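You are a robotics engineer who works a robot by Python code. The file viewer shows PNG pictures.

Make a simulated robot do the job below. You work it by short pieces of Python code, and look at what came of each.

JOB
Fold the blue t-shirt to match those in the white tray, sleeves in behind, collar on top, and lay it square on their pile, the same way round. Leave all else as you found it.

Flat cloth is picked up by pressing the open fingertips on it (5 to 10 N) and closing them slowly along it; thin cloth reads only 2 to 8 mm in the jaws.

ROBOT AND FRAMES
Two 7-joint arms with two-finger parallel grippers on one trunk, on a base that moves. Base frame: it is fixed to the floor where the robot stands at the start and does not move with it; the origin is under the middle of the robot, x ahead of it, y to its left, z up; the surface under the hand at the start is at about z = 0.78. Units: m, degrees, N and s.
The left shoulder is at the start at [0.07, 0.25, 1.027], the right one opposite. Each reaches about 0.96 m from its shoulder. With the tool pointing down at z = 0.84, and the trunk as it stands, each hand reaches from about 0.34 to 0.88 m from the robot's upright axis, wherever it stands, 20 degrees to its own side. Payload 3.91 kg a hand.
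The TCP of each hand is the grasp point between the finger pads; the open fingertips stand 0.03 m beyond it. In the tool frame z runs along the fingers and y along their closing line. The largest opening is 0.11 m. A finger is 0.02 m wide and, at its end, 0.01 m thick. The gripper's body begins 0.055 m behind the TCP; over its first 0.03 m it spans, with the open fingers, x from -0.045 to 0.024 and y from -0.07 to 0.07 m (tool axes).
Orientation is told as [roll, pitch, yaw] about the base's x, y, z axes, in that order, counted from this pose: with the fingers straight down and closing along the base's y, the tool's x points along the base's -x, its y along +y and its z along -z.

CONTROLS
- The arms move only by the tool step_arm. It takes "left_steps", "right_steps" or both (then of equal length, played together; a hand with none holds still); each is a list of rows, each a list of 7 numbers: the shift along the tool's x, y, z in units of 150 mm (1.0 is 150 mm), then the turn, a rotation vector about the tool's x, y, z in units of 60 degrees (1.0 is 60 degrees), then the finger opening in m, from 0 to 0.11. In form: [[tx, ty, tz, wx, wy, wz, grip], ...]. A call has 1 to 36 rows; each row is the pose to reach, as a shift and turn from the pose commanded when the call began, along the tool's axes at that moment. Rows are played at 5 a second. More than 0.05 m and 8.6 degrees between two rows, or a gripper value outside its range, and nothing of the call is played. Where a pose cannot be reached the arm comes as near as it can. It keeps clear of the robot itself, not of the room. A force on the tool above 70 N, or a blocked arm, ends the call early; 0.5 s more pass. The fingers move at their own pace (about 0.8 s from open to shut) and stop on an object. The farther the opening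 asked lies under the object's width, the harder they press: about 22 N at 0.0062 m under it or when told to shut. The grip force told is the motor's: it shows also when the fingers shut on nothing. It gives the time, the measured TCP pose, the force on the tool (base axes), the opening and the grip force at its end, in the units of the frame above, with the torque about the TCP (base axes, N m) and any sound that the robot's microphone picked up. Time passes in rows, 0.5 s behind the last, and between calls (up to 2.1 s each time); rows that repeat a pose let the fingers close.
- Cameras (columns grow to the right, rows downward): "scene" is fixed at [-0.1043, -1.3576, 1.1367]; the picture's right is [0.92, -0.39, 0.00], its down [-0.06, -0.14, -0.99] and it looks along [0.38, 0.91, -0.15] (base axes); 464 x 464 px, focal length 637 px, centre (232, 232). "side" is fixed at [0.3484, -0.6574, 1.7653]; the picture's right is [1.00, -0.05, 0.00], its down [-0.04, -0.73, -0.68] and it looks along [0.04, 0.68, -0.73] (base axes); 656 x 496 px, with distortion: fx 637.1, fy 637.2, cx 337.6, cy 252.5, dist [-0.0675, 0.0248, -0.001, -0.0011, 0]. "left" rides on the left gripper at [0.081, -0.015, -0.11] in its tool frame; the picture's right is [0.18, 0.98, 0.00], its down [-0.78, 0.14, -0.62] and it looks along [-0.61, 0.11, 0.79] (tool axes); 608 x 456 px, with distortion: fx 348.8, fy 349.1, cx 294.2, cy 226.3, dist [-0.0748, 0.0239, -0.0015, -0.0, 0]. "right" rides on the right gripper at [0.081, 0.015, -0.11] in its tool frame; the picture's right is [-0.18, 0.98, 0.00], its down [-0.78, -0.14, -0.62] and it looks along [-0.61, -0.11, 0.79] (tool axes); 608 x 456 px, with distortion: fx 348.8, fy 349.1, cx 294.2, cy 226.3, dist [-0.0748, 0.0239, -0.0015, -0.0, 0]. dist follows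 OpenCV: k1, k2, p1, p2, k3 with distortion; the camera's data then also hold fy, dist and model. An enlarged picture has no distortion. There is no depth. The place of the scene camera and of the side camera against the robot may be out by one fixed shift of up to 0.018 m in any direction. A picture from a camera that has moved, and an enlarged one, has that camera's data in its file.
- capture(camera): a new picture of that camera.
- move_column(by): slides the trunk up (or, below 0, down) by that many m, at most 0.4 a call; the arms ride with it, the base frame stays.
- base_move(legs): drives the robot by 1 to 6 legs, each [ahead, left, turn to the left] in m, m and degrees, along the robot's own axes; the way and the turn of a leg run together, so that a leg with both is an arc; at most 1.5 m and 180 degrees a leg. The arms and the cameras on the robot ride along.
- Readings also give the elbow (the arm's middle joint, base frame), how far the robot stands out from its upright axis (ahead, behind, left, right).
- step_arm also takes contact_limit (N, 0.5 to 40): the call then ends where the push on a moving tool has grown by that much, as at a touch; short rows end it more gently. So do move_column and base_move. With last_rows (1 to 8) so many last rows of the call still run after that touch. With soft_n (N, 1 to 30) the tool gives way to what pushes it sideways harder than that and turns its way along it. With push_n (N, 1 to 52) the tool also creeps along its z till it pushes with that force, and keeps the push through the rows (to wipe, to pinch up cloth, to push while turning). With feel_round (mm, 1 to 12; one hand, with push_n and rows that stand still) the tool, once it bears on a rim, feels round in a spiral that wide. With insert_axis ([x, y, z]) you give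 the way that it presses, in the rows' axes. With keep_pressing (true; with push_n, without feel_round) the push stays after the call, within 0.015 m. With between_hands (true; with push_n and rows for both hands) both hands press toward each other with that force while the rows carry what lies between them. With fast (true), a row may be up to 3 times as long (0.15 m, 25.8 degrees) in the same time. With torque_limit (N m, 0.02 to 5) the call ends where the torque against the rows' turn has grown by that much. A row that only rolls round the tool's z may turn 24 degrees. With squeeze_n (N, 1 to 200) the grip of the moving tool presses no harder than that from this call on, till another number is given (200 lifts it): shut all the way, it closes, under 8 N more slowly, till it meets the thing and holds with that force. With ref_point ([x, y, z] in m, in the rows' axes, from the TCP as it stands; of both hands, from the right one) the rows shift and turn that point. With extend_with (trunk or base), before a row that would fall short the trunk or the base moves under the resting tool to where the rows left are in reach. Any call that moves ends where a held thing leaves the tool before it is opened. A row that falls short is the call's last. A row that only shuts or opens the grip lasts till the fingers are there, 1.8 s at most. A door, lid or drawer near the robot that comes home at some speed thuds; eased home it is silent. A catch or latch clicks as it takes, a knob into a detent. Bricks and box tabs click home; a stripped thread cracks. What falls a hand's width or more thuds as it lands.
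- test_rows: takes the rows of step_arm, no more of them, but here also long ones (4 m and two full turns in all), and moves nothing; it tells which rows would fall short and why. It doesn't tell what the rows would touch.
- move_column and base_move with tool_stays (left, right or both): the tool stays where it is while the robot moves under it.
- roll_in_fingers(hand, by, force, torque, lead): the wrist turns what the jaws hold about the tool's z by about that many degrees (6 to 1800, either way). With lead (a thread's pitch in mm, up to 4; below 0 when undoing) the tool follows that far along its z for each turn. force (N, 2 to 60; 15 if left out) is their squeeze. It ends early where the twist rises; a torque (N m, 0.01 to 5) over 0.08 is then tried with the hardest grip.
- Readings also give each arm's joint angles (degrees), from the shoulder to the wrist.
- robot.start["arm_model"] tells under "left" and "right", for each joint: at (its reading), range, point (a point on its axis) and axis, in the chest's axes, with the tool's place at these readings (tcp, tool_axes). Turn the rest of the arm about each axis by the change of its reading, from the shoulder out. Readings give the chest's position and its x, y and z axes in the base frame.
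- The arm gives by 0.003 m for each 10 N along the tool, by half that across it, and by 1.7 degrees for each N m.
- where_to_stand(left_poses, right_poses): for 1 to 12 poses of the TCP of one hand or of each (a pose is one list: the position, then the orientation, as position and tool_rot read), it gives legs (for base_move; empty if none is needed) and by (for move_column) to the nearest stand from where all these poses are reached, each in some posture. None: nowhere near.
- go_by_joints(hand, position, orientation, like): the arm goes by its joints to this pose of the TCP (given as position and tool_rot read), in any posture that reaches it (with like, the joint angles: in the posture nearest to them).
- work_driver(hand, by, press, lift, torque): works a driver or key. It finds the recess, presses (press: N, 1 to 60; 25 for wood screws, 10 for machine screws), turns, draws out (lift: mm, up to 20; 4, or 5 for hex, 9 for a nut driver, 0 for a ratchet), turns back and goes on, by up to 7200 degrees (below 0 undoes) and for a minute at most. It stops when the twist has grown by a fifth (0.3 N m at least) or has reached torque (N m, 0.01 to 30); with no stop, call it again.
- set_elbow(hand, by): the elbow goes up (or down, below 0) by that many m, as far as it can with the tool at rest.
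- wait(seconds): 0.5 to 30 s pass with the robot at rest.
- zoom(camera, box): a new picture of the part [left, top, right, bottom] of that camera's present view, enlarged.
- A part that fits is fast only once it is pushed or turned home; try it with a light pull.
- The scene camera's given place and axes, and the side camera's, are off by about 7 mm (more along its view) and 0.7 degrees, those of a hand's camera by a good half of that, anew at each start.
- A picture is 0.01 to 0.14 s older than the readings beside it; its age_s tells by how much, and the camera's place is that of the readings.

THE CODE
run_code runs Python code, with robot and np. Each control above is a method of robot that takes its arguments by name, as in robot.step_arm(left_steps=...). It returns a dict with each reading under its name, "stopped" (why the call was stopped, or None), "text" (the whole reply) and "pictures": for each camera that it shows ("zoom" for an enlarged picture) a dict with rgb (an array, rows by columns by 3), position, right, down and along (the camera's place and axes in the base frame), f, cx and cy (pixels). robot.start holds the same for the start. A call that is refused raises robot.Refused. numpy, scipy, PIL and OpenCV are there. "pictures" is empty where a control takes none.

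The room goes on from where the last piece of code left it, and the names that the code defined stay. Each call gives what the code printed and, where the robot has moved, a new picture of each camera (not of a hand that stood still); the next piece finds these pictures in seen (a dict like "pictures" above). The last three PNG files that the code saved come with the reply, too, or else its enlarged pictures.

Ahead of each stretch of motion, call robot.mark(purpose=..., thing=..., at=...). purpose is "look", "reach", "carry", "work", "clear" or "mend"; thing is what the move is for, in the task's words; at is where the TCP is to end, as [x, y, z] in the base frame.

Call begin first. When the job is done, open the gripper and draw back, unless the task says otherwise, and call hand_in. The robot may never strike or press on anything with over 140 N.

Request:
begin()

```text
The code runs in /workdir/runs/start0.
time_s: 0.0
left_position: [0.6328, 0.2874, 1.0001]
left_tool_rot: [0.2, -0.3, 0.4]
left_contact_force: [0.0, 0.0, 0.0]
left_torque: [0.0, 0.0, 0.0]
left_opening: 0.1098
left_finger_force: 0.1
left_joint angles: [89.6, 42.7, -64.1, 88.0, 88.1, -115.3, 45.0]
left_elbow: [0.376, 0.5082, 1.0338]
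right_position: [0.5693, -0.2293, 0.9276]
right_tool_rot: [0.3, 0.3, -0.3]
right_contact_force: [0.0, 0.0, 0.0]
right_torque: [0.0, 0.0, 0.0]
right_opening: 0.1098
right_finger_force: 0.0
right_joint angles: [75.8, 41.8, -56.5, 104.3, 85.2, -115.3, 58.7]
right_elbow: [0.373, -0.504, 0.962]
trunk travel left (down, up): [-0.462, 0.478]
robot x, y, heading: [-0.0003, -0.0027, -0.1]
stands out: [0.69, 0.29, 0.59, 0.59]
chest position: [0.0045, -0.0, 1.0269]
chest axes: [[1.0, 0.0, -0.0042], [0.0, 1.0, -0.0001], [0.0042, 0.0001, 1.0]]
at 0 s; pictures: scene, right, left, side
```

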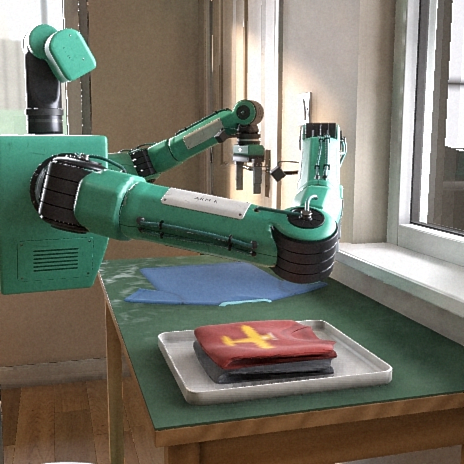

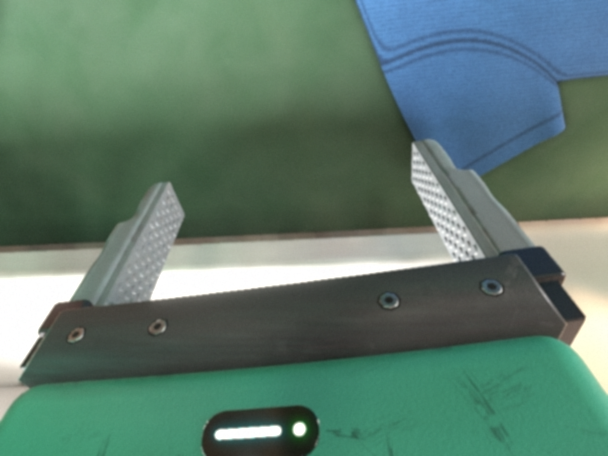

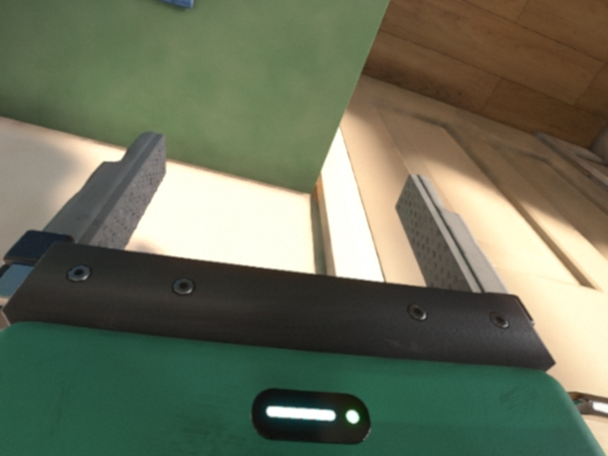

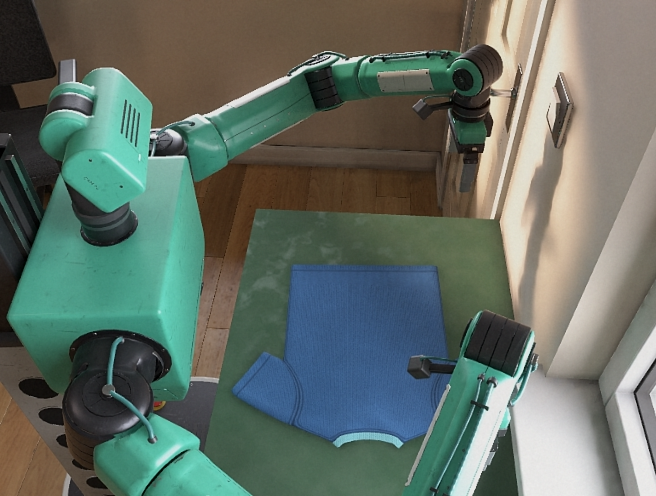

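```python
from PIL import Image
print(robot.start.keys())
for k,v in robot.start['pictures'].items():
    print(k,{a:b for a,b in v.items() if a!='rgb'})
z=robot.zoom(camera='scene',box=[145,270,405,430])
Image.fromarray(z['pictures']['zoom']['rgb']).save('a.png')
z2=robot.zoom(camera='side',box=[200,190,530,480])
Image.fromarray(z2['pictures']['zoom']['rgb']).save('b.png')
z3=robot.zoom(camera='scene',box=[185,300,345,400])
Image.fromarray(z3['pictures']['zoom']['rgb']).save('c.png')
print(z['text'])
print(robot.start['arm_model'])
```

```text
dict_keys(['stopped', 'text', 'time_s', 'left_position', 'left_tool_rot', 'left_contact_force', 'left_torque', 'left_opening', 'left_finger_force', 'left_joint angles', 'left_elbow', 'right_position', 'right_tool_rot', 'right_contact_force', 'right_torque', 'right_opening', 'right_finger_force', 'right_joint angles', 'right_elbow', 'trunk travel left (down, up)', 'robot x, y, heading', 'stands out', 'chest position', 'chest axes', 'pictures', 'arm_model'])
scene {'position': array([-0.1043, -1.3576,  1.1367]), 'right': array([ 0.922 , -0.3872,  0.    ]), 'down': array([-0.0594, -0.1414, -0.9882]), 'along': array([ 0.3826,  0.9111, -0.1533]), 'f': 637.4, 'cx': 232.0, 'cy': 232.0, 'age_s': 0.118}
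right {'position': array([ 0.4888, -0.2138,  1.0387]), 'right': array([0.1839, 0.9829, 0.0042]), 'down': array([ 0.7787, -0.1483,  0.6097]), 'along': array([ 0.5999, -0.1089, -0.7926]), 'f': 348.8, 'cx': 294.2, 'cy': 226.3, 'fy': 349.1, 'dist': array([-0.0748,  0.0239, -0.0015, -0.    ,  0.    ]), 'model': 'radial', 'age_s': 0.037}
left {'position': array([0.5513, 0.2719, 1.1103]), 'right': array([-0.1847,  0.9828,  0.0027]), 'down': array([0.7714, 0.1433, 0.62  ]), 'along': array([ 0.6089,  0.1166, -0.7846]), 'f': 348.8, 'cx': 294.2, 'cy': 226.3, 'fy': 349.1, 'dist': array([-0.0748,  0.0239, -0.0015, -0.    ,  0.    ]), 'model': 'radial', 'age_s': 0.028}
side {'position': array([ 0.3484, -0.6574,  1.7653]), 'right': array([ 0.9986, -0.0525,  0.    ]), 'down': array([-0.0386, -0.7333, -0.6789]), 'along': array([ 0.0357,  0.6779, -0.7343]), 'f': 637.1, 'cx': 337.6, 'cy': 252.5, 'fy': 637.2, 'dist': array([-0.0675,  0.0248, -0.001 , -0.0011,  0.    ]), 'model': 'radial', 'age_s': 0.074}
1.78 times; it has an f, cx and cy of its own
{'left': {'at': [89.6, 42.72, -64.12, 88.0, 88.11, -115.31, 45.03], 'range': [[-66.0, 170.0], [-23.0, 147.0], [-147.0, 147.0], [2.0, 144.0], [-164.0, 164.0], [-115.0, 115.0], [-172.0, 172.0]], 'point': [[0.0656, 0.1743, 0.0006], [0.0656, 0.2499, 0.0006], [0.1538, 0.3313, 0.0004], [0.3717, 0.508, 0.0086], [0.4614, 0.4466, 0.0597], [0.6216, 0.2864, 0.169], [0.6224, 0.2866, 0.114]], 'axis': [[0.0, -1.0, -0.0001], [0.0027, -0.0001, 1.0], [-0.7347, -0.6784, 0.0019], [0.2937, -0.3206, -0.9005], [-0.6368, 0.637, -0.4345], [-0.7028, -0.7112, -0.0126], [-0.0144, -0.0035, 0.9999]], 'slides': [False, False, False, False, False, False, False], 'tcp': [0.6243, 0.287, -0.021], 'tool_axes': [[-0.9999, -0.0064, -0.0144], [-0.0065, 1.0, 0.0034], [0.0144, 0.0035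, -0.9999]]}, 'right': {'at': [75.83, 41.81, -56.53, 104.31, 85.24, -115.34, 58.69], 'range': [[-66.0, 170.0], [-23.0, 147.0], [-147.0, 147.0], [2.0, 144.0], [-164.0, 164.0], [-115.0, 115.0], [-172.0, 172.0]], 'point': [[0.0656, -0.1745, 0.0006], [0.0656, -0.2501, 0.0006], [0.1524, -0.3301, -0.0209], [0.3685, -0.5044, -0.0632], [0.4418, -0.4234, -0.0133], [0.5608, -0.2303, 0.0957], [0.5609, -0.2301, 0.0407]], 'axis': [[0.0, -1.0, -0.0001], [-0.2406, 0.0001, -0.9706], [0.7234, -0.6667, -0.1794], [-0.1561, -0.4111, 0.8981], [0.4728, 0.7672, 0.4334], [0.8513, -0.5247, 0.0001], [0.0032, 0.005, -1.0]], 'slides': [False, False, False, False, False, False, False], 'tcp': [0.5614, -0.2294, -0.0943], 'tool_axes': [[-1.0, 0.006, -0.0032], [0.006, 1.0, 0.005], [0.0032, 0.005, -1.0]]}}
at 0 s; pictures: a.png, b.png, c.png
```

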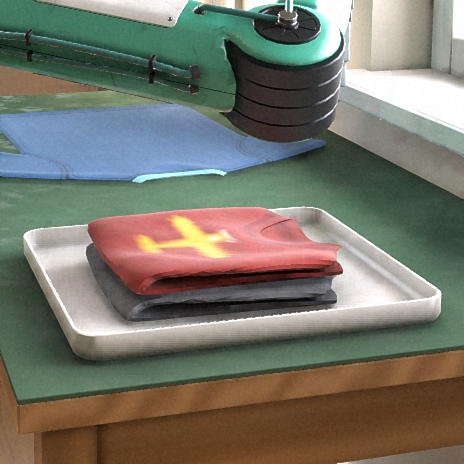

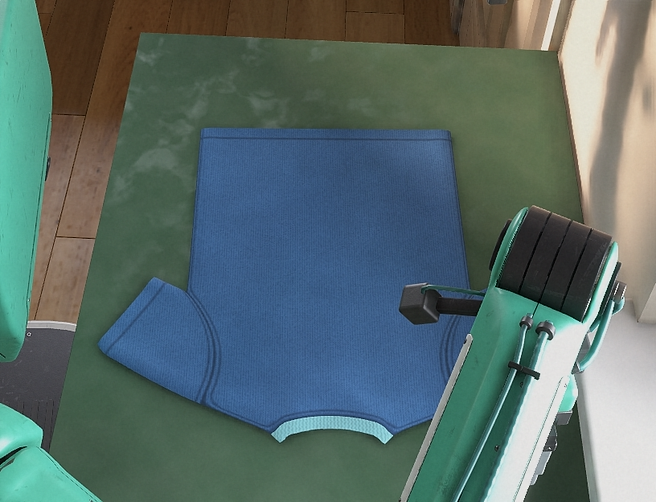

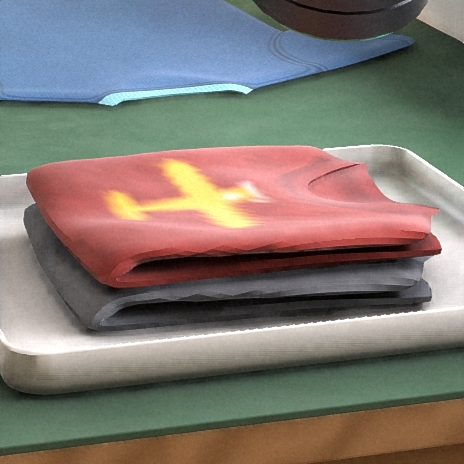

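```python
import cv2
def ray(p,u,v):
    fx=p['f'];fy=p.get('fy',fx)
    if 'dist' in p and p['dist'] is not None:
        K=np.array([[fx,0,p['cx']],[0,fy,p['cy']],[0,0,1]])
        x,y=cv2.undistortPoints(np.array([[[u,v]]],float),K,np.array(p['dist'],float))[0,0]
    else:
        x=(u-p['cx'])/fx;y=(v-p['cy'])/fy
    return np.array(p['right'])*x+np.array(p['down'])*y+np.array(p['along'])
def hit(p,u,v,z=0.78):
    d=ray(p,u,v);o=np.array(p['position']);return o+d*(z-o[2])/d[2]
def proj(p,P):
    P=np.atleast_2d(np.array(P,float))-np.array(p['position'])
    c=np.stack([P@np.array(p['right']),P@np.array(p['down']),P@np.array(p['along'])],1)
    x=c[:,0]/c[:,2];y=c[:,1]/c[:,2]
    if 'dist' in p and p['dist'] is not None:
        k1,k2,p1,p2,k3=p['dist'];r2=x*x+y*y;s=1+k1*r2+k2*r2*r2+k3*r2**3
        x,y=x*s+2*p1*x*y+p2*(r2+2*x*x),y*s+p1*(r2+2*y*y)+2*p2*x*y
    return np.stack([p['f']*x+p['cx'],p.get('fy',p['f'])*y+p['cy']],1)
def ortho(p,x0,x1,y0,y1,z=0.78,res=0.001,grid=0.05):
    # picture: right = +x, up = +y
    xs=np.arange(x0,x1,res);ys=np.arange(y1,y0,-res)
    X,Y=np.meshgrid(xs,ys)
    uv=proj(p,np.stack([X.ravel(),Y.ravel(),np.full(X.size,z)],1)).astype(np.float32)
    im=cv2.remap(np.ascontiguousarray(p['rgb']),uv[:,0].reshape(X.shape),uv[:,1].reshape(X.shape),cv2.INTER_CUBIC)
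    if grid:
        ov=im.copy()
        for gx in np.arange(np.ceil(x0/grid)*grid,x1,grid):
            c=int(round((gx-x0)/res));cv2.line(ov,(c,0),(c,im.shape[0]),(255,255,255),1)
        for gy in np.arange(np.ceil(y0/grid)*grid,y1,grid):
            r=int(round((y1-gy)/res));cv2.line(ov,(0,r),(im.shape[1],r),(255,255,255),1)
        im=cv2.addWeighted(ov,0.25,im,0.75,0)
        for gx in np.arange(np.ceil(x0/grid)*grid,x1,grid):
            c=int(round((gx-x0)/res));cv2.putText(im,'%.2f'%gx,(c-14,12),0,0.38,(255,255,0),1)
        for gy in np.arange(np.ceil(y0/grid)*grid,y1,grid):
            r=int(round((y1-gy)/res));cv2.putText(im,'%.2f'%gy,(0,r+4),0,0.38,(255,255,0),1)
    return im
def save(im,n): Image.fromarray(im).save(n)
S0=robot.start['pictures']
save(ortho(z2['pictures']['zoom'],0.15,0.8,-0.35,0.45),'a.png')
save(ortho(S0['scene'],0.1,0.8,-0.85,0.45,res=0.0015),'b.png')
zz=robot.zoom(camera='side',box=[320,405,420,480])
save(zz['pictures']['zoom']['rgb'],'c.png')
```

```text
at 0 s; pictures: a.png, b.png, c.png
```

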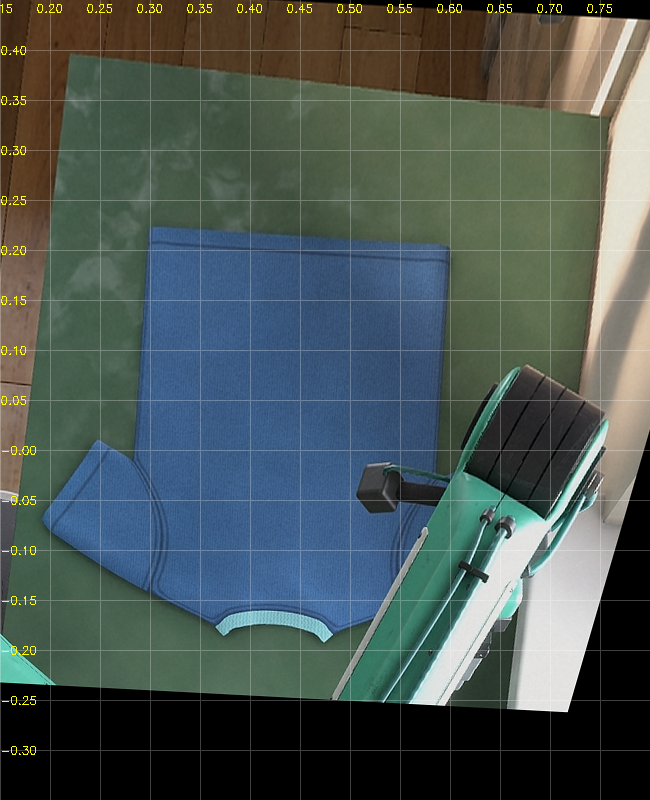

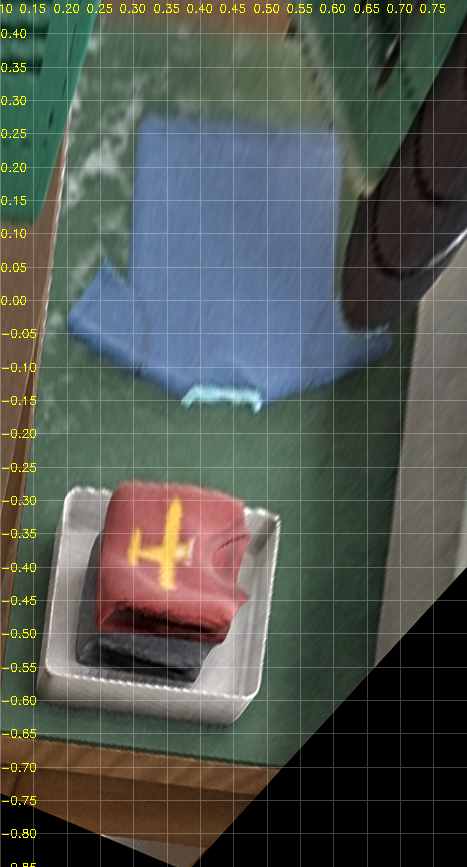

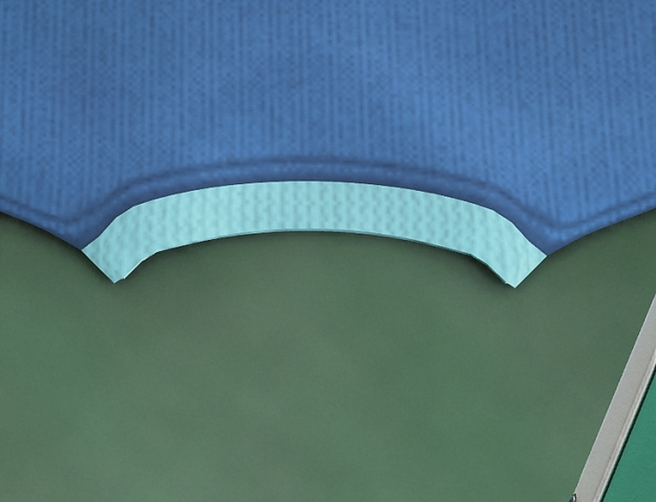

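```python
za=robot.zoom(camera='scene',box=[185,310,265,390])['pictures']['zoom']
zb=robot.zoom(camera='scene',box=[265,310,345,390])['pictures']['zoom']
save(cv2.resize(za['rgb'],None,fx=2,fy=2,interpolation=cv2.INTER_CUBIC),'a.png')
save(cv2.resize(zb['rgb'],None,fx=2,fy=2,interpolation=cv2.INTER_CUBIC),'b.png')
save(ortho(S0['right'],0.4,0.8,-0.45,0.05,res=0.0007),'c.png')
```

```text
at 0 s; pictures: a.png, b.png, c.png
```

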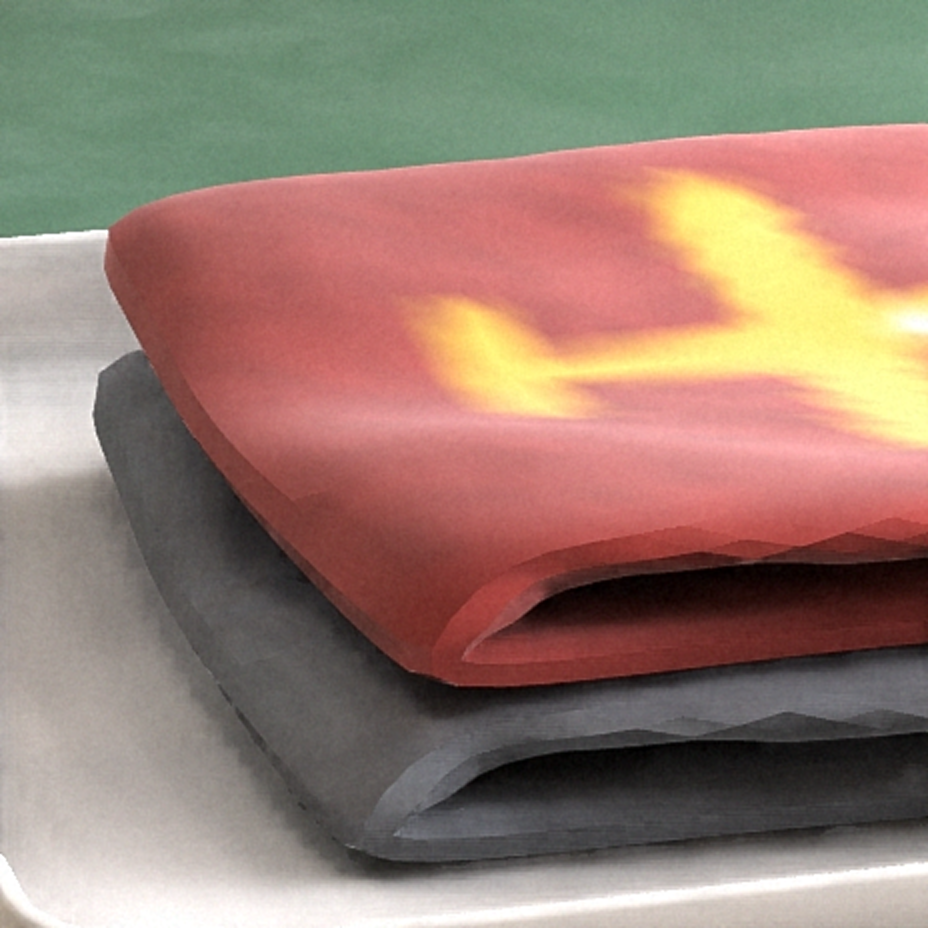

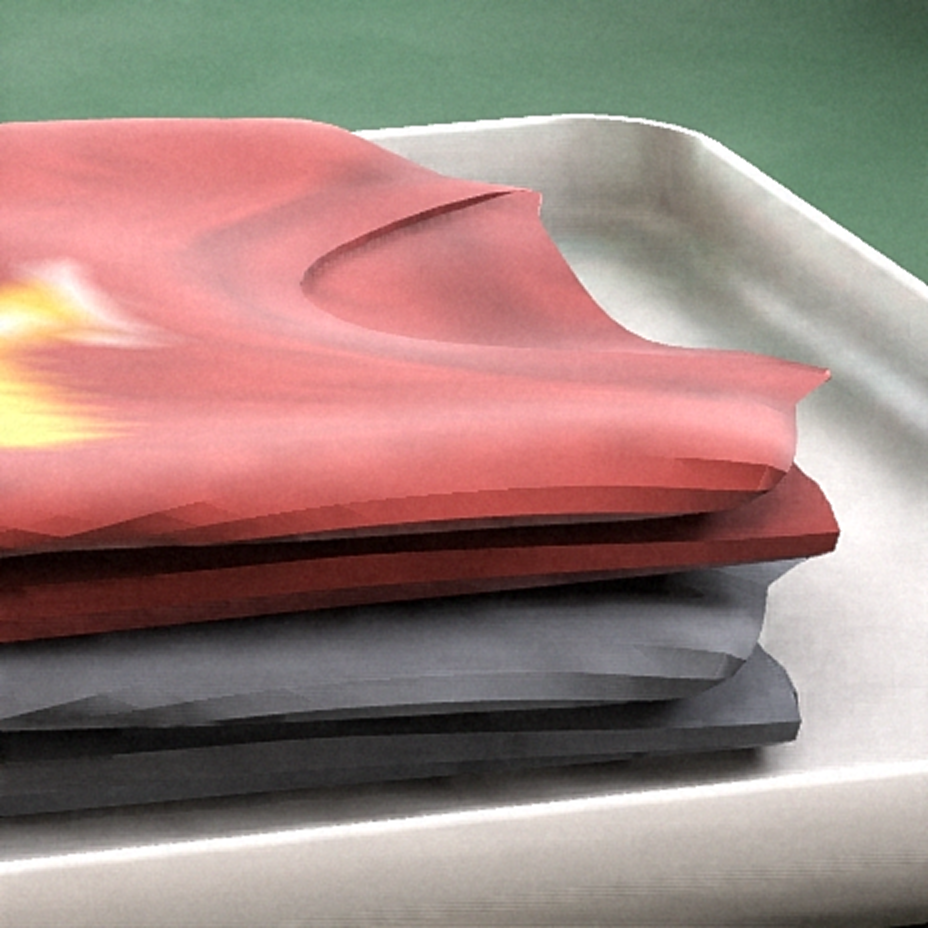

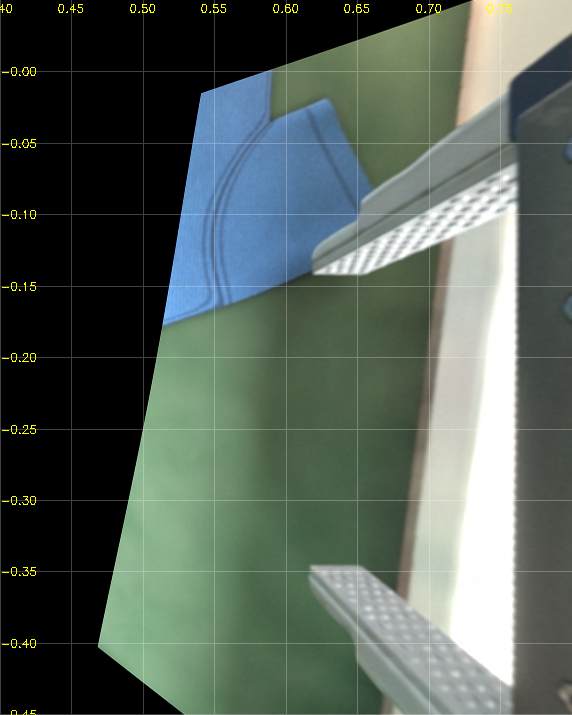

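```python
zc=robot.zoom(camera='scene',box=[95,230,215,350])['pictures']['zoom']
zd=robot.zoom(camera='scene',box=[210,230,330,350])['pictures']['zoom']
save(cv2.resize(zc['rgb'],None,fx=2,fy=2,interpolation=cv2.INTER_CUBIC),'a.png')
save(cv2.resize(zd['rgb'],None,fx=2,fy=2,interpolation=cv2.INTER_CUBIC),'b.png')
ze=robot.zoom(camera='side',box=[0,100,330,496])['pictures']['zoom']
save(ze['rgb'],'c.png')
for z_ in (za,zb,zc,zd): print(z_['rgb'].shape,z_['f'],z_['cx'],z_['cy'],z_['along'])
```

```text
(464, 464, 3) 3697.0 272.6 -452.4 [ 0.3826  0.9111 -0.1533]
(464, 464, 3) 3697.0 -191.4 -452.4 [ 0.3826  0.9111 -0.1533]
(464, 464, 3) 2464.7 529.7 7.7 [ 0.3826  0.9111 -0.1533]
(464, 464, 3) 2464.7 85.1 7.7 [ 0.3826  0.9111 -0.1533]
at 0 s; pictures: a.png, b.png, c.png
```

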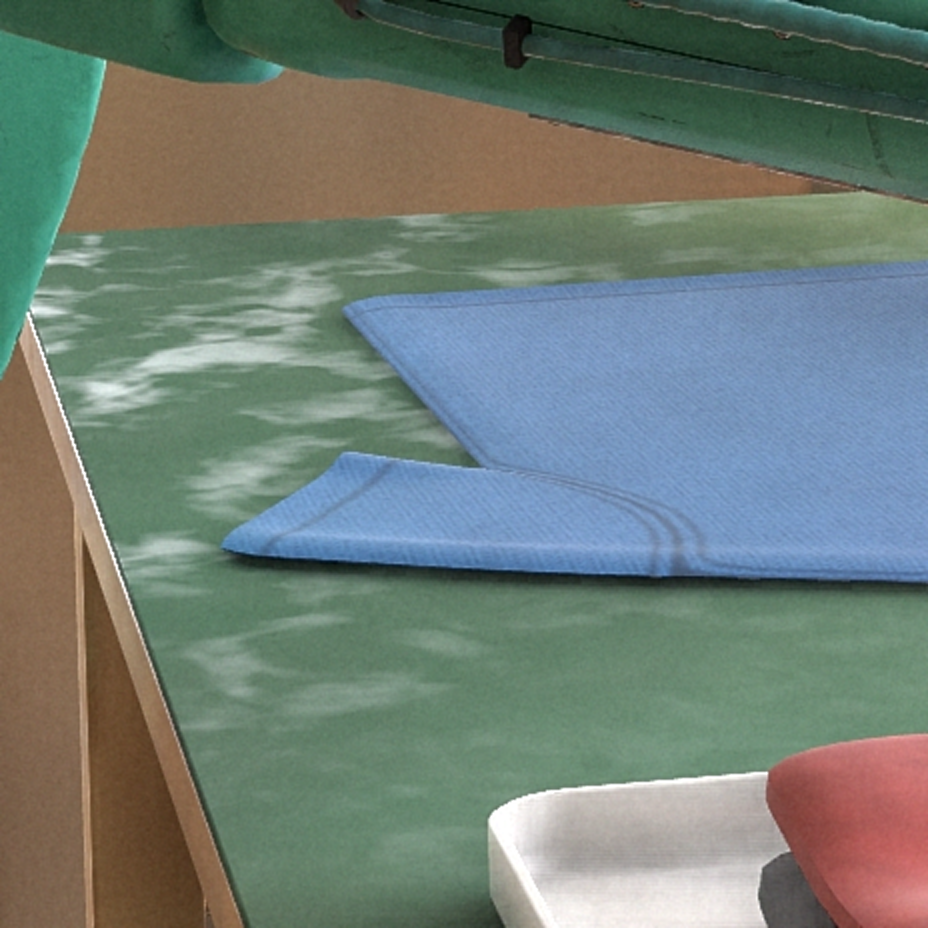

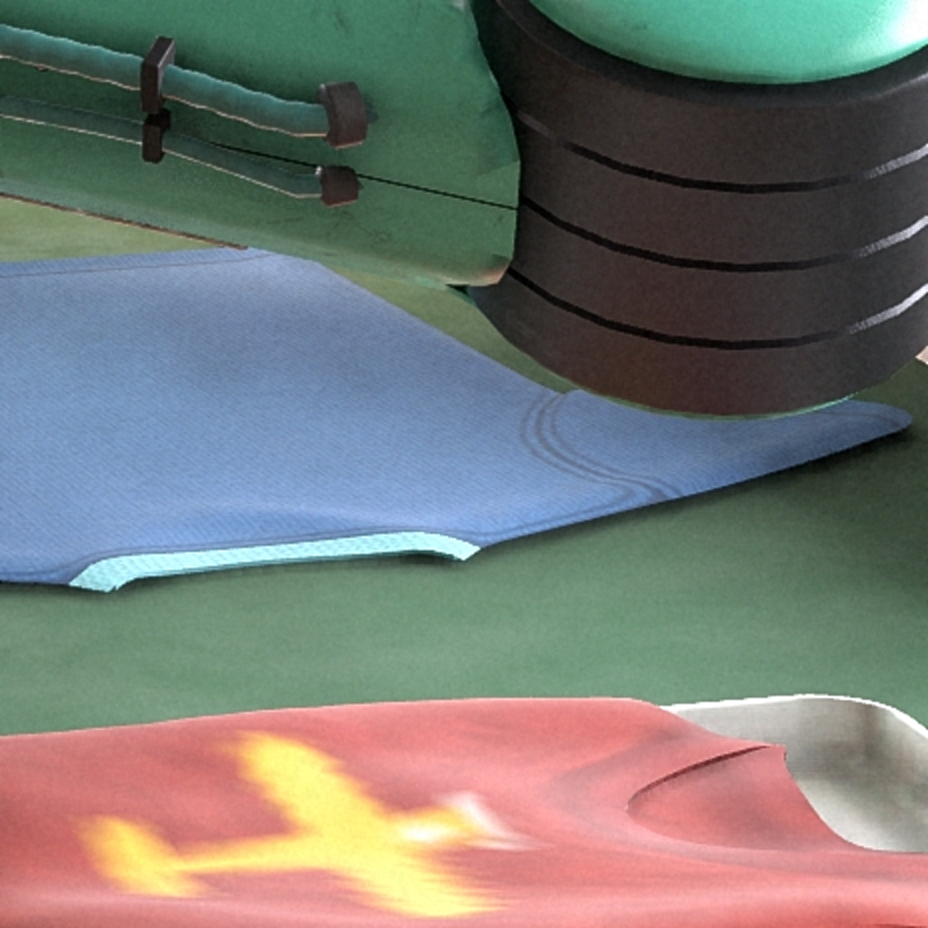

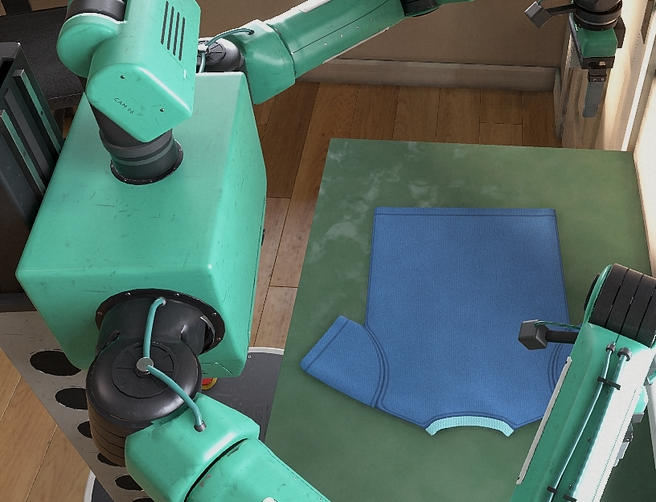

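```python
from scipy.optimize import least_squares
from scipy.spatial.transform import Rotation as Rot
zs=z2['pictures']['zoom']
ZC=0.785
pts={'hemN':((202,129),zc,(343,311)),'armN':((189,292),zc,(483,466)),'slvNb':((155,277),zc,(344,455)),'slvNt':((99,346),zc,(221,546)),
'colN':((280,443),zd,(108,591)),'colF':((387,444),zd,(465,560)),'nkN':((271,433),zd,(70,583)),'nkF':((393,435),zd,(480,548)),'shN':((205,404),zc,(678,573))}
W={k:hit(zs,*v[0],ZC) for k,v in pts.items()}
for k in W: print(k,W[k].round(4))
def adj(p,x):
    q=dict(p);R=Rot.from_rotvec(x[:3]).as_matrix()
    for a in('right','down','along'): q[a]=R@np.array(p[a])
    q['position']=np.array(p['position'])+x[3:6];return q
def res(x):
    r=[]
    for k,v in pts.items():
        r+=list((proj(adj(v[1],x),W[k])[0]-np.array(v[2])/2)/2.0)
    return r+list(x[:3]/0.012)+list(x[3:]/0.012)
s=least_squares(res,np.zeros(6));XS=s.x;print(np.degrees(XS[:3]),XS[3:],np.round(s.fun,1))
A=adj(za,XS);B=adj(zb,XS);SC=adj(S0['scene'],XS)
print('gray fold near',hit(A,365/2,852/2,0.787),'gray hem near',hit(B,798/2,740/2,0.787),'gray fold far',hit(A,95/2,415/2,0.795))
for zz_ in (0.81,0.815,0.82):
  print(zz_,'red fold near',hit(A,440/2,685/2,zz_),'red hem near',hit(B,836/2,550/2,zz_),'red fold far',hit(A,105/2,255/2,zz_+0.008))
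for zz_ in (0.82,0.83,0.84):
  print(zz_,'red collar',hit(B,830/2,372/2,zz_),hit(B,540/2,193/2,zz_))
save(ortho(SC,0.1,0.6,-0.75,-0.25,z=0.83,res=0.0007),'a.png')
save(ortho(SC,0.1,0.6,-0.75,-0.25,z=0.785,res=0.0007),'b.png')
```

```text
hemN [0.3006 0.2168 0.785 ]
armN [ 0.2859 -0.0142  0.785 ]
slvNb [0.2493 0.0067 0.785 ]
slvNt [ 0.1944 -0.0743  0.785 ]
colN [ 0.3734 -0.1888  0.785 ]
colF [ 0.4753 -0.1952  0.785 ]
nkN [ 0.3653 -0.1782  0.785 ]
nkF [ 0.4822 -0.1864  0.785 ]
shN [ 0.302  -0.1445  0.785 ]
[ 0.01697198 -0.55588754  0.31951372] [ 0.01135876  0.00535742 -0.01032235] [-1.1 -1.2  1.3  0.2  0.4  1.6 -0.1 -0.1 -0.3 -0.5  0.9 -0.1 -1.7 -0.3
 -0.7  0.4  1.4 -0.1  0.  -0.8  0.5  0.9  0.4 -0.9]
gray fold near [ 0.21142214 -0.56754599  0.787     ] gray hem near [ 0.38276621 -0.59502743  0.787     ] gray fold far [ 0.22584629 -0.42695606  0.795     ]
0.81 red fold near [ 0.21752493 -0.57601917  0.81      ] red hem near [ 0.38904328 -0.59232989  0.81      ] red fold far [ 0.22688236 -0.42815875  0.818     ]
0.815 red fold near [ 0.21261835 -0.58828653  0.815     ] red hem near [ 0.38142604 -0.60433948  0.815     ] red fold far [ 0.22169678 -0.44314174  0.823     ]
0.82 red fold near [ 0.20771178 -0.60055388  0.82      ] red hem near [ 0.37380881 -0.61634906  0.82      ] red fold far [ 0.21651119 -0.45812473  0.828     ]
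0.82 red collar [ 0.40908087 -0.55781872  0.82      ] [ 0.41281581 -0.47518363  0.82      ]
0.83 red collar [ 0.39269514 -0.58374829  0.83      ] [ 0.39630818 -0.50381035  0.83      ]
0.84 red collar [ 0.37630941 -0.60967785  0.84      ] [ 0.37980054 -0.53243708  0.84      ]
at 0 s; pictures: a.png, b.png
```

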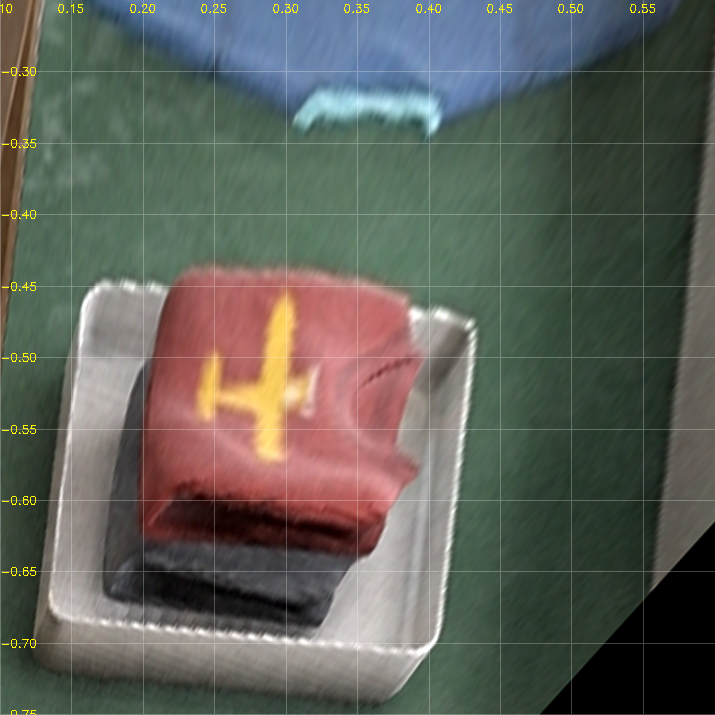

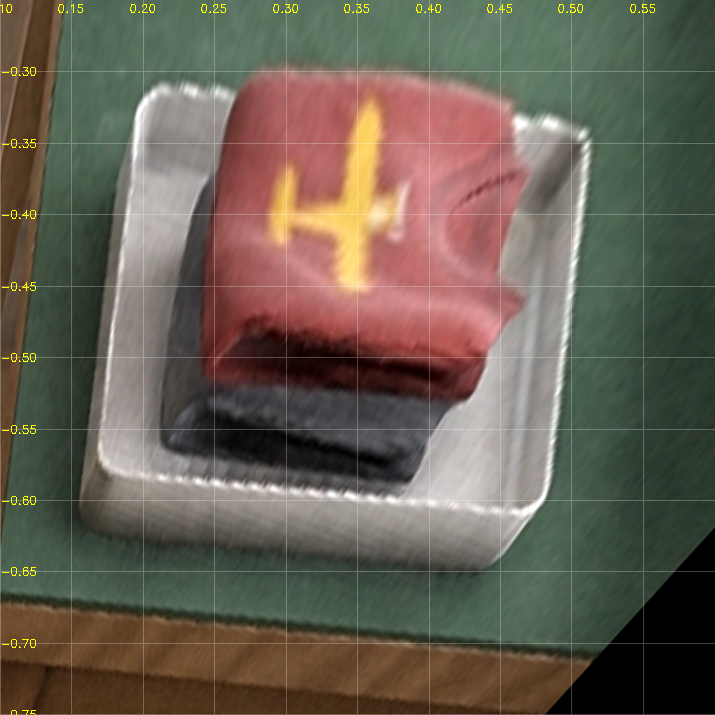

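```python
from scipy.spatial.transform import Slerp
R0=np.diag([-1.,1,-1])
def Rrpy(r): return Rot.from_euler('xyz',r,degrees=True).as_matrix()@R0
def rpy(R): return Rot.from_matrix(R@R0).as_euler('xyz',degrees=True)
def Rax(ax,deg): ax=np.array(ax,float);return Rot.from_rotvec(ax/np.linalg.norm(ax)*np.radians(deg)).as_matrix()
Z=np.array([0,0,1.])
H0=np.array([0.4495,0.207,0]);ang=-3.6
U=Rax(Z,ang)@np.array([1.,0,0]);V=Rax(Z,ang)@np.array([0,1.,0])
def L(u,s,z): return H0+u*U-s*V+Z*z
def tcp(tip,R): return np.array(tip)-0.03*R[:,2]
def pose(tip,R): return list(map(float,np.r_[tcp(tip,R),rpy(R)]))
RL=Rrpy([0,0,-90+ang]);RR=Rrpy([0,0,90+ang])
for tilt in (35,50):
    lp=[pose(L(-0.135,0.025,0.78),RL),pose(L(-0.04,0.025,0.80),Rax(V,tilt)@RL),pose(L(0.135,0.025,0.78),RL),pose(L(0.04,0.025,0.80),Rax(V,-tilt)@RL)]
    rp=[pose(L(-0.2,0.27,0.78),RR),pose(L(0.03,0.27,0.80),Rax(V,tilt)@RR),pose(L(0.2,0.27,0.78),RR),pose(L(-0.03,0.27,0.80),Rax(V,-tilt)@RR)]
    r=robot.where_to_stand(left_poses=lp,right_poses=rp);print(tilt,r['text'])
AM=robot.start['arm_model']
def fk(h,q,chest):
    m=AM[h];R=np.eye(3);t=np.zeros(3);P=[]
    for i in range(7):
        p=np.array(m['point'][i]);P.append(R@p+t+chest)
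        Ri=Rax(m['axis'][i],q[i]-m['at'][i])
        t=R@(p-Ri@p)+t;R=R@Ri
    return R@np.array(m['tcp'])+t+chest,R@np.array(m['tool_axes']).T,np.array(P)
def ik(h,p,R,chest,q0,wm=0.02):
    rg=np.array(AM[h]['range']);mid=rg.mean(1);hw=(rg[:,1]-rg[:,0])/2
    def f(q):
        a,B_,_=fk(h,q,chest)
        return np.r_[(a-p)*100,Rot.from_matrix(B_@R.T).as_rotvec()*20,wm*((q-mid)/hw)**3*3,wm*(q-q0)/60]
    s=least_squares(f,np.clip(q0,rg[:,0]+.5,rg[:,1]-.5),bounds=(rg[:,0],rg[:,1]))
    return s.x,np.linalg.norm(s.fun[:6])
Q0={h:np.array(AM[h]['at']) for h in AM}
for bx,up in ((0,0.2),(-0.06,0.2),(-0.1,0.25),(-0.1,0.15)):
    ch=np.array([0.0045+bx,0,1.0269+up]);print(bx,up)
    for h,ps in (('left',lp),('right',rp)):
        for p in ps:
            q,e=ik(h,np.array(p[:3]),Rrpy(p[3:]),ch,Q0[h]);print(' ',h,q.round(0),round(e,2),fk(h,q,ch)[2][3].round(2))
```

```text
35 legs: []
by: 0.1
50 legs: []
by: 0.1
0 0.2
  left [ 52.  52. -96. 134.  48. -82.  -7.] 0.0 [0.28 0.55 1.07]
  left [  68.   33. -101.   87.  111.  -98.  -40.] 0.0 [0.39 0.45 1.09]
  left [ 66.  36. -90.  92.  70. -77. -36.] 0.0 [0.38 0.47 1.09]
  left [ 39.  50. -88. 126.  -9. -73.  -1.] 0.0 [0.24 0.54 1.02]
  right [  58.   23. -111.  133.   46.  -89.   30.] 0.0 [ 0.39 -0.39  1.02]
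  right [  65.   18.  -94.   70.  113. -100.  -34.] 0.0 [ 0.42 -0.35  1.06]
  right [ 67.  20. -88.  76.  70. -79. -29.] 0.0 [ 0.42 -0.37  1.08]
  right [ 16.  26. -77. 126. -28. -95. -12.] 0.0 [ 0.18 -0.41  0.88]
-0.06 0.2
  left [ 57.  50. -95. 126.  55. -80. -13.] 0.0 [0.24 0.54 1.08]
  left [  70.   28. -102.   74.  113. -102.  -47.] 0.0 [0.35 0.42 1.1 ]
  left [ 67.  31. -88.  79.  72. -77. -44.] 0.0 [0.34 0.44 1.09]
  left [ 45.  48. -88. 119.  -3. -68.  -3.] 0.0 [0.21 0.53 1.03]
  right [  60.   26. -106.  128.   51.  -86.   21.] 0.0 [ 0.33 -0.41  1.04]
  right [  67.   11.  -94.   54.  113. -105.  -43.] 0.0 [ 0.37 -0.31  1.07]
  right [ 67.  14. -85.  61.  71. -79. -39.] 0.0 [ 0.37 -0.33  1.08]
  right [ 35.  28. -87. 121. -13. -95.  -1.] 0.0 [ 0.22 -0.42  0.93]
-0.1 0.25
  left [ 53.  47. -92. 116.  54. -76. -20.] 0.0 [0.2  0.53 1.1 ]
  left [  65.   20. -100.   57.  108. -104.  -57.] 0.0 [0.32 0.37 1.12]
  left [ 63.  24. -85.  63.  70. -74. -52.] 0.0 [0.3  0.39 1.11]
  left [ 44.  44. -88. 107.  -4. -61.  -2.] 0.0 [0.18 0.51 1.06]
  right [  54.   27. -101.  118.   48.  -83.   11.] 0.0 [ 0.26 -0.41  1.06]
  right [  62.   -2.  -87.   24.  100. -110.  -59.] 0.0 [ 0.32 -0.22  1.09]
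  right [ 64.   5. -81.  39.  68. -75. -51.] 0.0 [ 0.33 -0.26  1.11]
  right [ 39.  27. -91. 111. -11. -86.   4.] 0.0 [ 0.2  -0.42  0.99]
-0.1 0.15
  left [ 66.  50. -94. 125.  64. -81. -16.] 0.0 [0.22 0.54 1.07]
  left [  76.   26. -103.   70.  117. -106.  -49.] 0.0 [0.33 0.41 1.08]
  left [ 72.  28. -88.  73.  77. -80. -48.] 0.0 [0.32 0.42 1.07]
  left [ 53.  48. -87. 119.   6. -69.  -6.] 0.0 [0.2  0.53 1.01]
  right [  69.   26. -103.  128.   62.  -85.   19.] 0.0 [ 0.31 -0.41  1.04]
  right [  72.    8.  -94.   47.  116. -110.  -45.] 0.0 [ 0.35 -0.29  1.05]
  right [ 72.  11. -85.  53.  75. -81. -44.] 0.0 [ 0.35 -0.31  1.06]
  right [ 54.  28. -97. 122.   2. -97.   8.] 0.0 [ 0.27 -0.42  0.97]
at 0 s; pictures: scene, side
```

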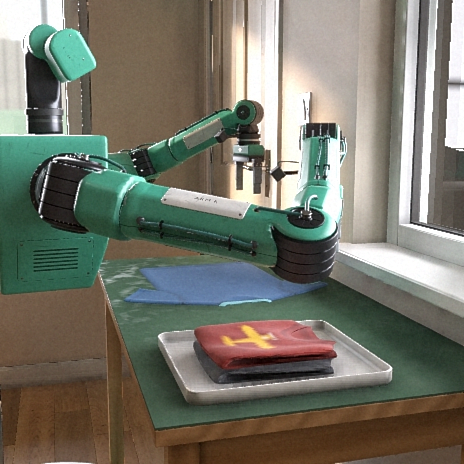

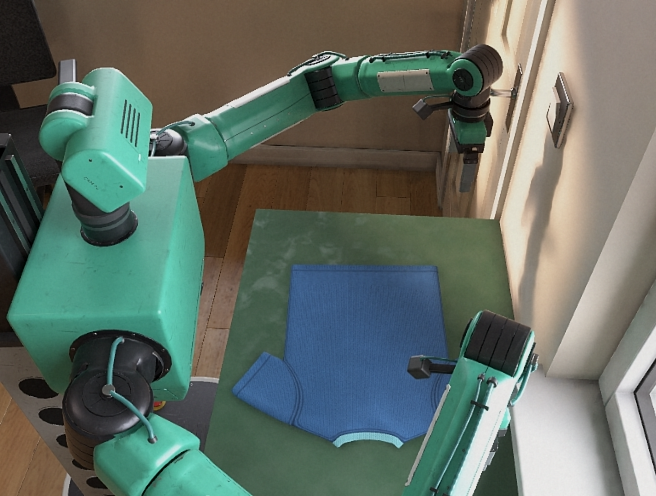

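```python
print(np.linalg.norm(hit(A,350/2,845/2,0.789)-hit(A,95/2,420/2,0.789)),hit(A,350/2,845/2,0.789),hit(A,95/2,420/2,0.789))
print(np.linalg.norm(hit(A,415/2,672/2,0.81)-hit(A,105/2,265/2,0.81)),hit(A,415/2,672/2,0.81),hit(A,105/2,265/2,0.81))
def Ryt(yaw,tilt): return Rax(Z,yaw)@Rax([0,1,0],tilt)@R0   # tilt>0: body leans to +x (of yawed frame)
lp=[pose(L(0.139,0.03,0.78),Ryt(ang,0)),pose(L(0.035,0.05,0.80),Ryt(ang,-45)),pose(L(-0.139,0.03,0.78),Ryt(ang,0)),pose(L(-0.035,0.05,0.80),Ryt(ang,50))]
rp=[pose(L(0.205,0.263,0.78),Ryt(ang+30,0)),pose(L(-0.03,0.263,0.80),Ryt(ang-30,-45)),pose(L(-0.205,0.263,0.78),Ryt(ang-30,0)),pose(L(0.03,0.263,0.80),Ryt(ang+30,45))]
print(robot.where_to_stand(left_poses=lp,right_poses=rp)['text'])
for bx,up in ((0,0.15),(0,0.22),(-0.08,0.18)):
    ch=np.array([0.0045+bx,0,1.0269+up]);print(bx,up)
    for h,ps in (('left',lp),('right',rp)):
        for p in ps:
            q,e=ik(h,np.array(p[:3]),Rrpy(p[3:]),ch,Q0[h]);print(' ',h,q.round(0),round(e,2),fk(h,q,ch)[2][3].round(2))
# far sleeve, from the right hand's camera
for n,uv in dict(arm=(559,81),slvb=(565,129),sh=(382,68),end2=(478,173)).items(): print(n,hit(S0['right'],*uv,0.785).round(4))
for n,us in dict(arm=(0.149,0.231),slvb=(0.187,0.213),sh=(0.125,0.36),slvt=(0.237,0.297),hem=(0.149,0)).items(): print(n,L(*us,0.785).round(4))
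def loc(P): d=np.array(P)-H0;return np.array([d@U,-d@V]).round(4)
for k in W: print(k,loc(W[k]))
print('hemF',hit(zs,451,130,0.785),loc(hit(zs,451,130,0.785)),'left cam',hit(S0['left'],191,8,0.785))
```

```text
0.15883197479341152 [ 0.20874461 -0.56950355  0.789     ] [ 0.23092056 -0.41222728  0.789     ]
0.1633874325485704 [ 0.21632939 -0.57098641  0.81      ] [ 0.23367826 -0.40852266  0.81      ]
legs: [[0.0, 0.075, 0.0]]
by: 0.2
0 0.15
  left [ 70.  37. -89.  95.  73. -81.  56.] 0.0 [0.38 0.47 1.07]
  left [ 36.  46. -75. 132.   2. -83.  77.] 0.0 [0.24 0.53 0.95]
  left [ 57.  52. -94. 140.  54. -86.  86.] 0.0 [0.29 0.55 1.03]
  left [  74.   32. -103.   91.  117.  -98.   54.] 0.0 [0.4  0.45 1.08]
  right [ 71.  21. -88.  79.  74. -82.  33.] 0.0 [ 0.43 -0.37  1.06]
  right [  76.    5. -119.  121.   44. -115.  156.] 0.0 [ 0.46 -0.27  1.07]
  right [  52.   22.  -99.  138.   50. -101.  148.] 0.0 [ 0.37 -0.38  0.94]
  right [  78.   10. -107.   76.  112. -103.   40.] 0.0 [ 0.46 -0.3   1.09]
0 0.22
  left [ 62.  34. -86.  89.  67. -77.  53.] 0.0 [0.37 0.46 1.09]
  left [ 27.  44. -74. 124.  -6. -75.  77.] 0.0 [0.21 0.52 0.98]
  left [ 44.  51. -91. 132.  44. -83.  80.] 0.0 [0.26 0.55 1.06]
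  left [  66.   29. -102.   83.  111.  -97.   50.] 0.0 [0.4  0.43 1.1 ]
  right [ 64.  18. -86.  72.  68. -79.  29.] 0.0 [ 0.42 -0.36  1.08]
  right [  -5.    1.  -52.  114.  -49. -100.   72.] 0.0 [ 0.05 -0.24  0.85]
  right [  36.   26.  -94.  131.   35. -100.  135.] 0.0 [ 0.29 -0.4   0.95]
  right [  70.    8. -106.   68.  105. -102.   36.] 0.0 [ 0.44 -0.29  1.11]
-0.08 0.18
  left [ 68.  28. -86.  75.  73. -79.  44.] 0.0 [0.33 0.42 1.08]
  left [ 39.  43. -74. 119.   6. -73.  74.] 0.0 [0.19 0.51 0.98]
  left [ 57.  50. -91. 126.  58. -82.  75.] 0.0 [0.22 0.54 1.06]
  left [  73.   24. -103.   70.  116. -103.   43.] 0.0 [0.35 0.39 1.09]
  right [ 69.  11. -84.  54.  72. -80.  17.] 0.0 [ 0.36 -0.31  1.07]
  right [  63.   13. -105.  110.   26. -113.  133.] 0.0 [ 0.34 -0.32  1.03]
  right [ 53.  26. -94. 127.  51. -94. 135.] 0.0 [ 0.28 -0.41  0.99]
  right [  74.    2. -106.   51.  107. -109.   25.] 0.0 [ 0.37 -0.24  1.1 ]
arm [ 0.587  -0.0366  0.785 ]
slvb [ 0.6263 -0.022   0.785 ]
sh [ 0.5569 -0.1638  0.785 ]
end2 [ 0.6544 -0.0868  0.785 ]
arm [ 0.5837 -0.0329  0.785 ]
slvb [ 0.6228 -0.0173  0.785 ]
sh [ 0.5516 -0.1601  0.785 ]
slvt [ 0.6674 -0.1043  0.785 ]
hem [0.5982 0.1976 0.785 ]
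hemN [-0.1492 -0.0004]
armN [-0.1494  0.231 ]
slvNb [-0.1872  0.2124]
slvNt [-0.237   0.2968]
colN [-0.0511  0.3998]
colF [0.051  0.3998]
nkN [-0.0599  0.3897]
nkF [0.0573 0.3905]
shN [-0.1251  0.36  ]
hemF [0.6002413  0.19939726 0.785     ] [ 0.1509 -0.0019] left cam [0.59760203 0.19627366 0.785     ]
at 0 s; pictures: scene, side
```

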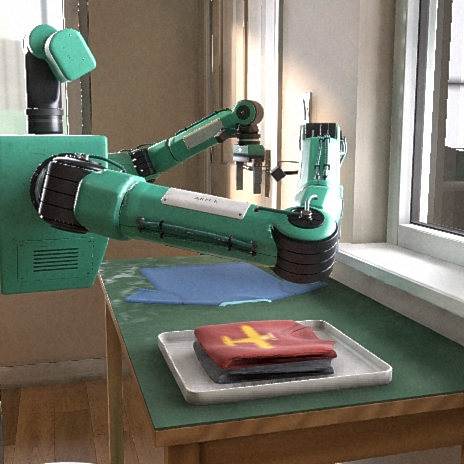

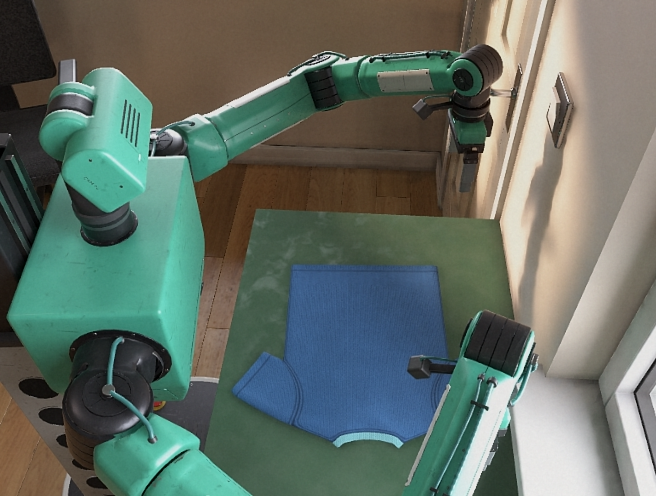

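```python
from scipy.interpolate import PchipInterpolator, CubicSpline
ST={'r':robot.start}
def upd(r):
    ST['r']=r;return r
def cur(h):
    r=ST['r'];return np.array(r[h+'_position']),Rrpy(r[h+'_tool_rot'])
def curtip(h):
    p,R=cur(h);return p+0.03*R[:,2]
def rows(h,seq):
    p0,Rr=cur(h);out=[]
    for tip,R,g in seq:
        out.append([*map(float,Rr.T@(tcp(tip,R)-p0)/0.15),*map(float,np.degrees(Rot.from_matrix(Rr.T@R).as_rotvec())/60),float(g)])
    return out
def path(h,wps,n,g0,ease=True,ts=None):
    # wps: (tip,R,grip) waypoints after the present pose; smooth spline through them
    p,R=cur(h);P=np.array([curtip(h)]+[w[0] for w in wps]);Rs=[R]+[w[1] for w in wps];G=[g0]+[w[2] for w in wps]
    if ts is None:
        d=[max(np.linalg.norm(P[i+1]-P[i]),0.2*np.linalg.norm(Rot.from_matrix(Rs[i].T@Rs[i+1]).as_rotvec()),1e-3) for i in range(len(wps))]
        ts=np.r_[0,np.cumsum(d)]/sum(d)
    t=np.arange(1,n+1)/n
    if ease: t=0.4*t+0.6*(3*t**2-2*t**3)
    t=np.clip(t,0,1);ts=np.array(ts,float);ts[-1]=1.0
    sp=PchipInterpolator(ts,P);sl=Slerp(ts,Rot.from_matrix(np.array(Rs)))
    return [(sp(x),sl(x).as_matrix(),float(np.interp(x,ts,G))) for x in t]
def show(r):
    for h in('left','right'):
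        print(h,'tip',curtip(h).round(4),'rot',r[h+'_tool_rot'],'F',r[h+'_contact_force'],'open',r[h+'_opening'],'grip',r[h+'_finger_force'],'q',r[h+'_joint angles'],'elb',r[h+'_elbow'])
    print('t',r['time_s'],'stopped',r['stopped'],r['robot x, y, heading'],r['chest position'])
    ex=[l for l in r['text'].split('\n') if not l.startswith(('left_','right_','time_s','trunk travel','robot x','stands out','chest '))]
    if ex: print(ex)
def kw(l,r_):
    k={}
    if l is not None:k['left_steps']=rows('left',l)
    if r_ is not None:k['right_steps']=rows('right',r_)
    return k
def step(l=None,r=None,**o):
    x=upd(robot.step_arm(**kw(l,r),**o));show(x);return x
def test(l=None,r=None):
    x=robot.test_rows(**kw(l,r));print(x['text']);return x
robot.mark(purpose='reach',thing='blue t-shirt, far hem corner and far sleeve',at=list(map(float,L(0.139,0.03,0.81))))
show(upd(robot.base_move(legs=[[-0.07,0,0]])))
show(upd(robot.move_column(by=0.17,tool_stays='both')))
PL=L(0.138,0.032,0.825);PR=L(0.203,0.260,0.825)+np.array([0.002,-0.003,0])
RLp=Ryt(ang,0);RRp=Ryt(ang+30,0)
l=path('left',[(PL+[0,0.01,0.04],RLp,0.05),(PL,RLp,0.042)],12,0.11)
r=path('right',[(PR+[-0.015,-0.02,0.03],RRp,0.05),(PR,RRp,0.042)],12,0.11)
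test(l,r)
```

```text
left tip [0.564  0.2873 0.9697] rot [0.2, -0.2, 0.4] F [0.3, -0.4, -0.2] open 0.1098 grip 0.1 q [89.6, 42.7, -64.1, 87.9, 88.1, -115.3, 45.0] elb [0.307, 0.5079, 1.0342]
right tip [ 0.5002 -0.2288  0.8972] rot [0.3, 0.4, -0.4] F [0.3, 0.4, -0.3] open 0.1098 grip 0.1 q [75.8, 41.8, -56.6, 104.2, 85.3, -115.4, 58.7] elb [0.3031, -0.5039, 0.962]
t 1.6 stopped None [-0.0677, 0.0005, -0.1] [-0.0647, -0.0, 1.0269]
left tip [0.564  0.2875 0.9694] rot [0.2, -0.3, 0.3] F [0.4, 0.0, 0.0] open 0.1098 grip 0.0 q [75.3, 46.4, -69.3, 93.2, 79.8, -100.1, 44.4] elb [0.282, 0.5269, 1.1299]
right tip [ 0.5    -0.2289  0.8968] rot [0.0, 0.3, -0.4] F [0.2, 0.3, -0.1] open 0.1098 grip 0.1 q [61.5, 44.1, -63.9, 104.8, 71.8, -100.0, 54.9] elb [0.268, -0.5151, 1.0618]
t 4.6 stopped None [-0.0676, 0.0005, -0.1] [-0.0644, 0.0003, 1.1964]
every row is in reach
at 5 s; pictures: scene, right, left, side
```

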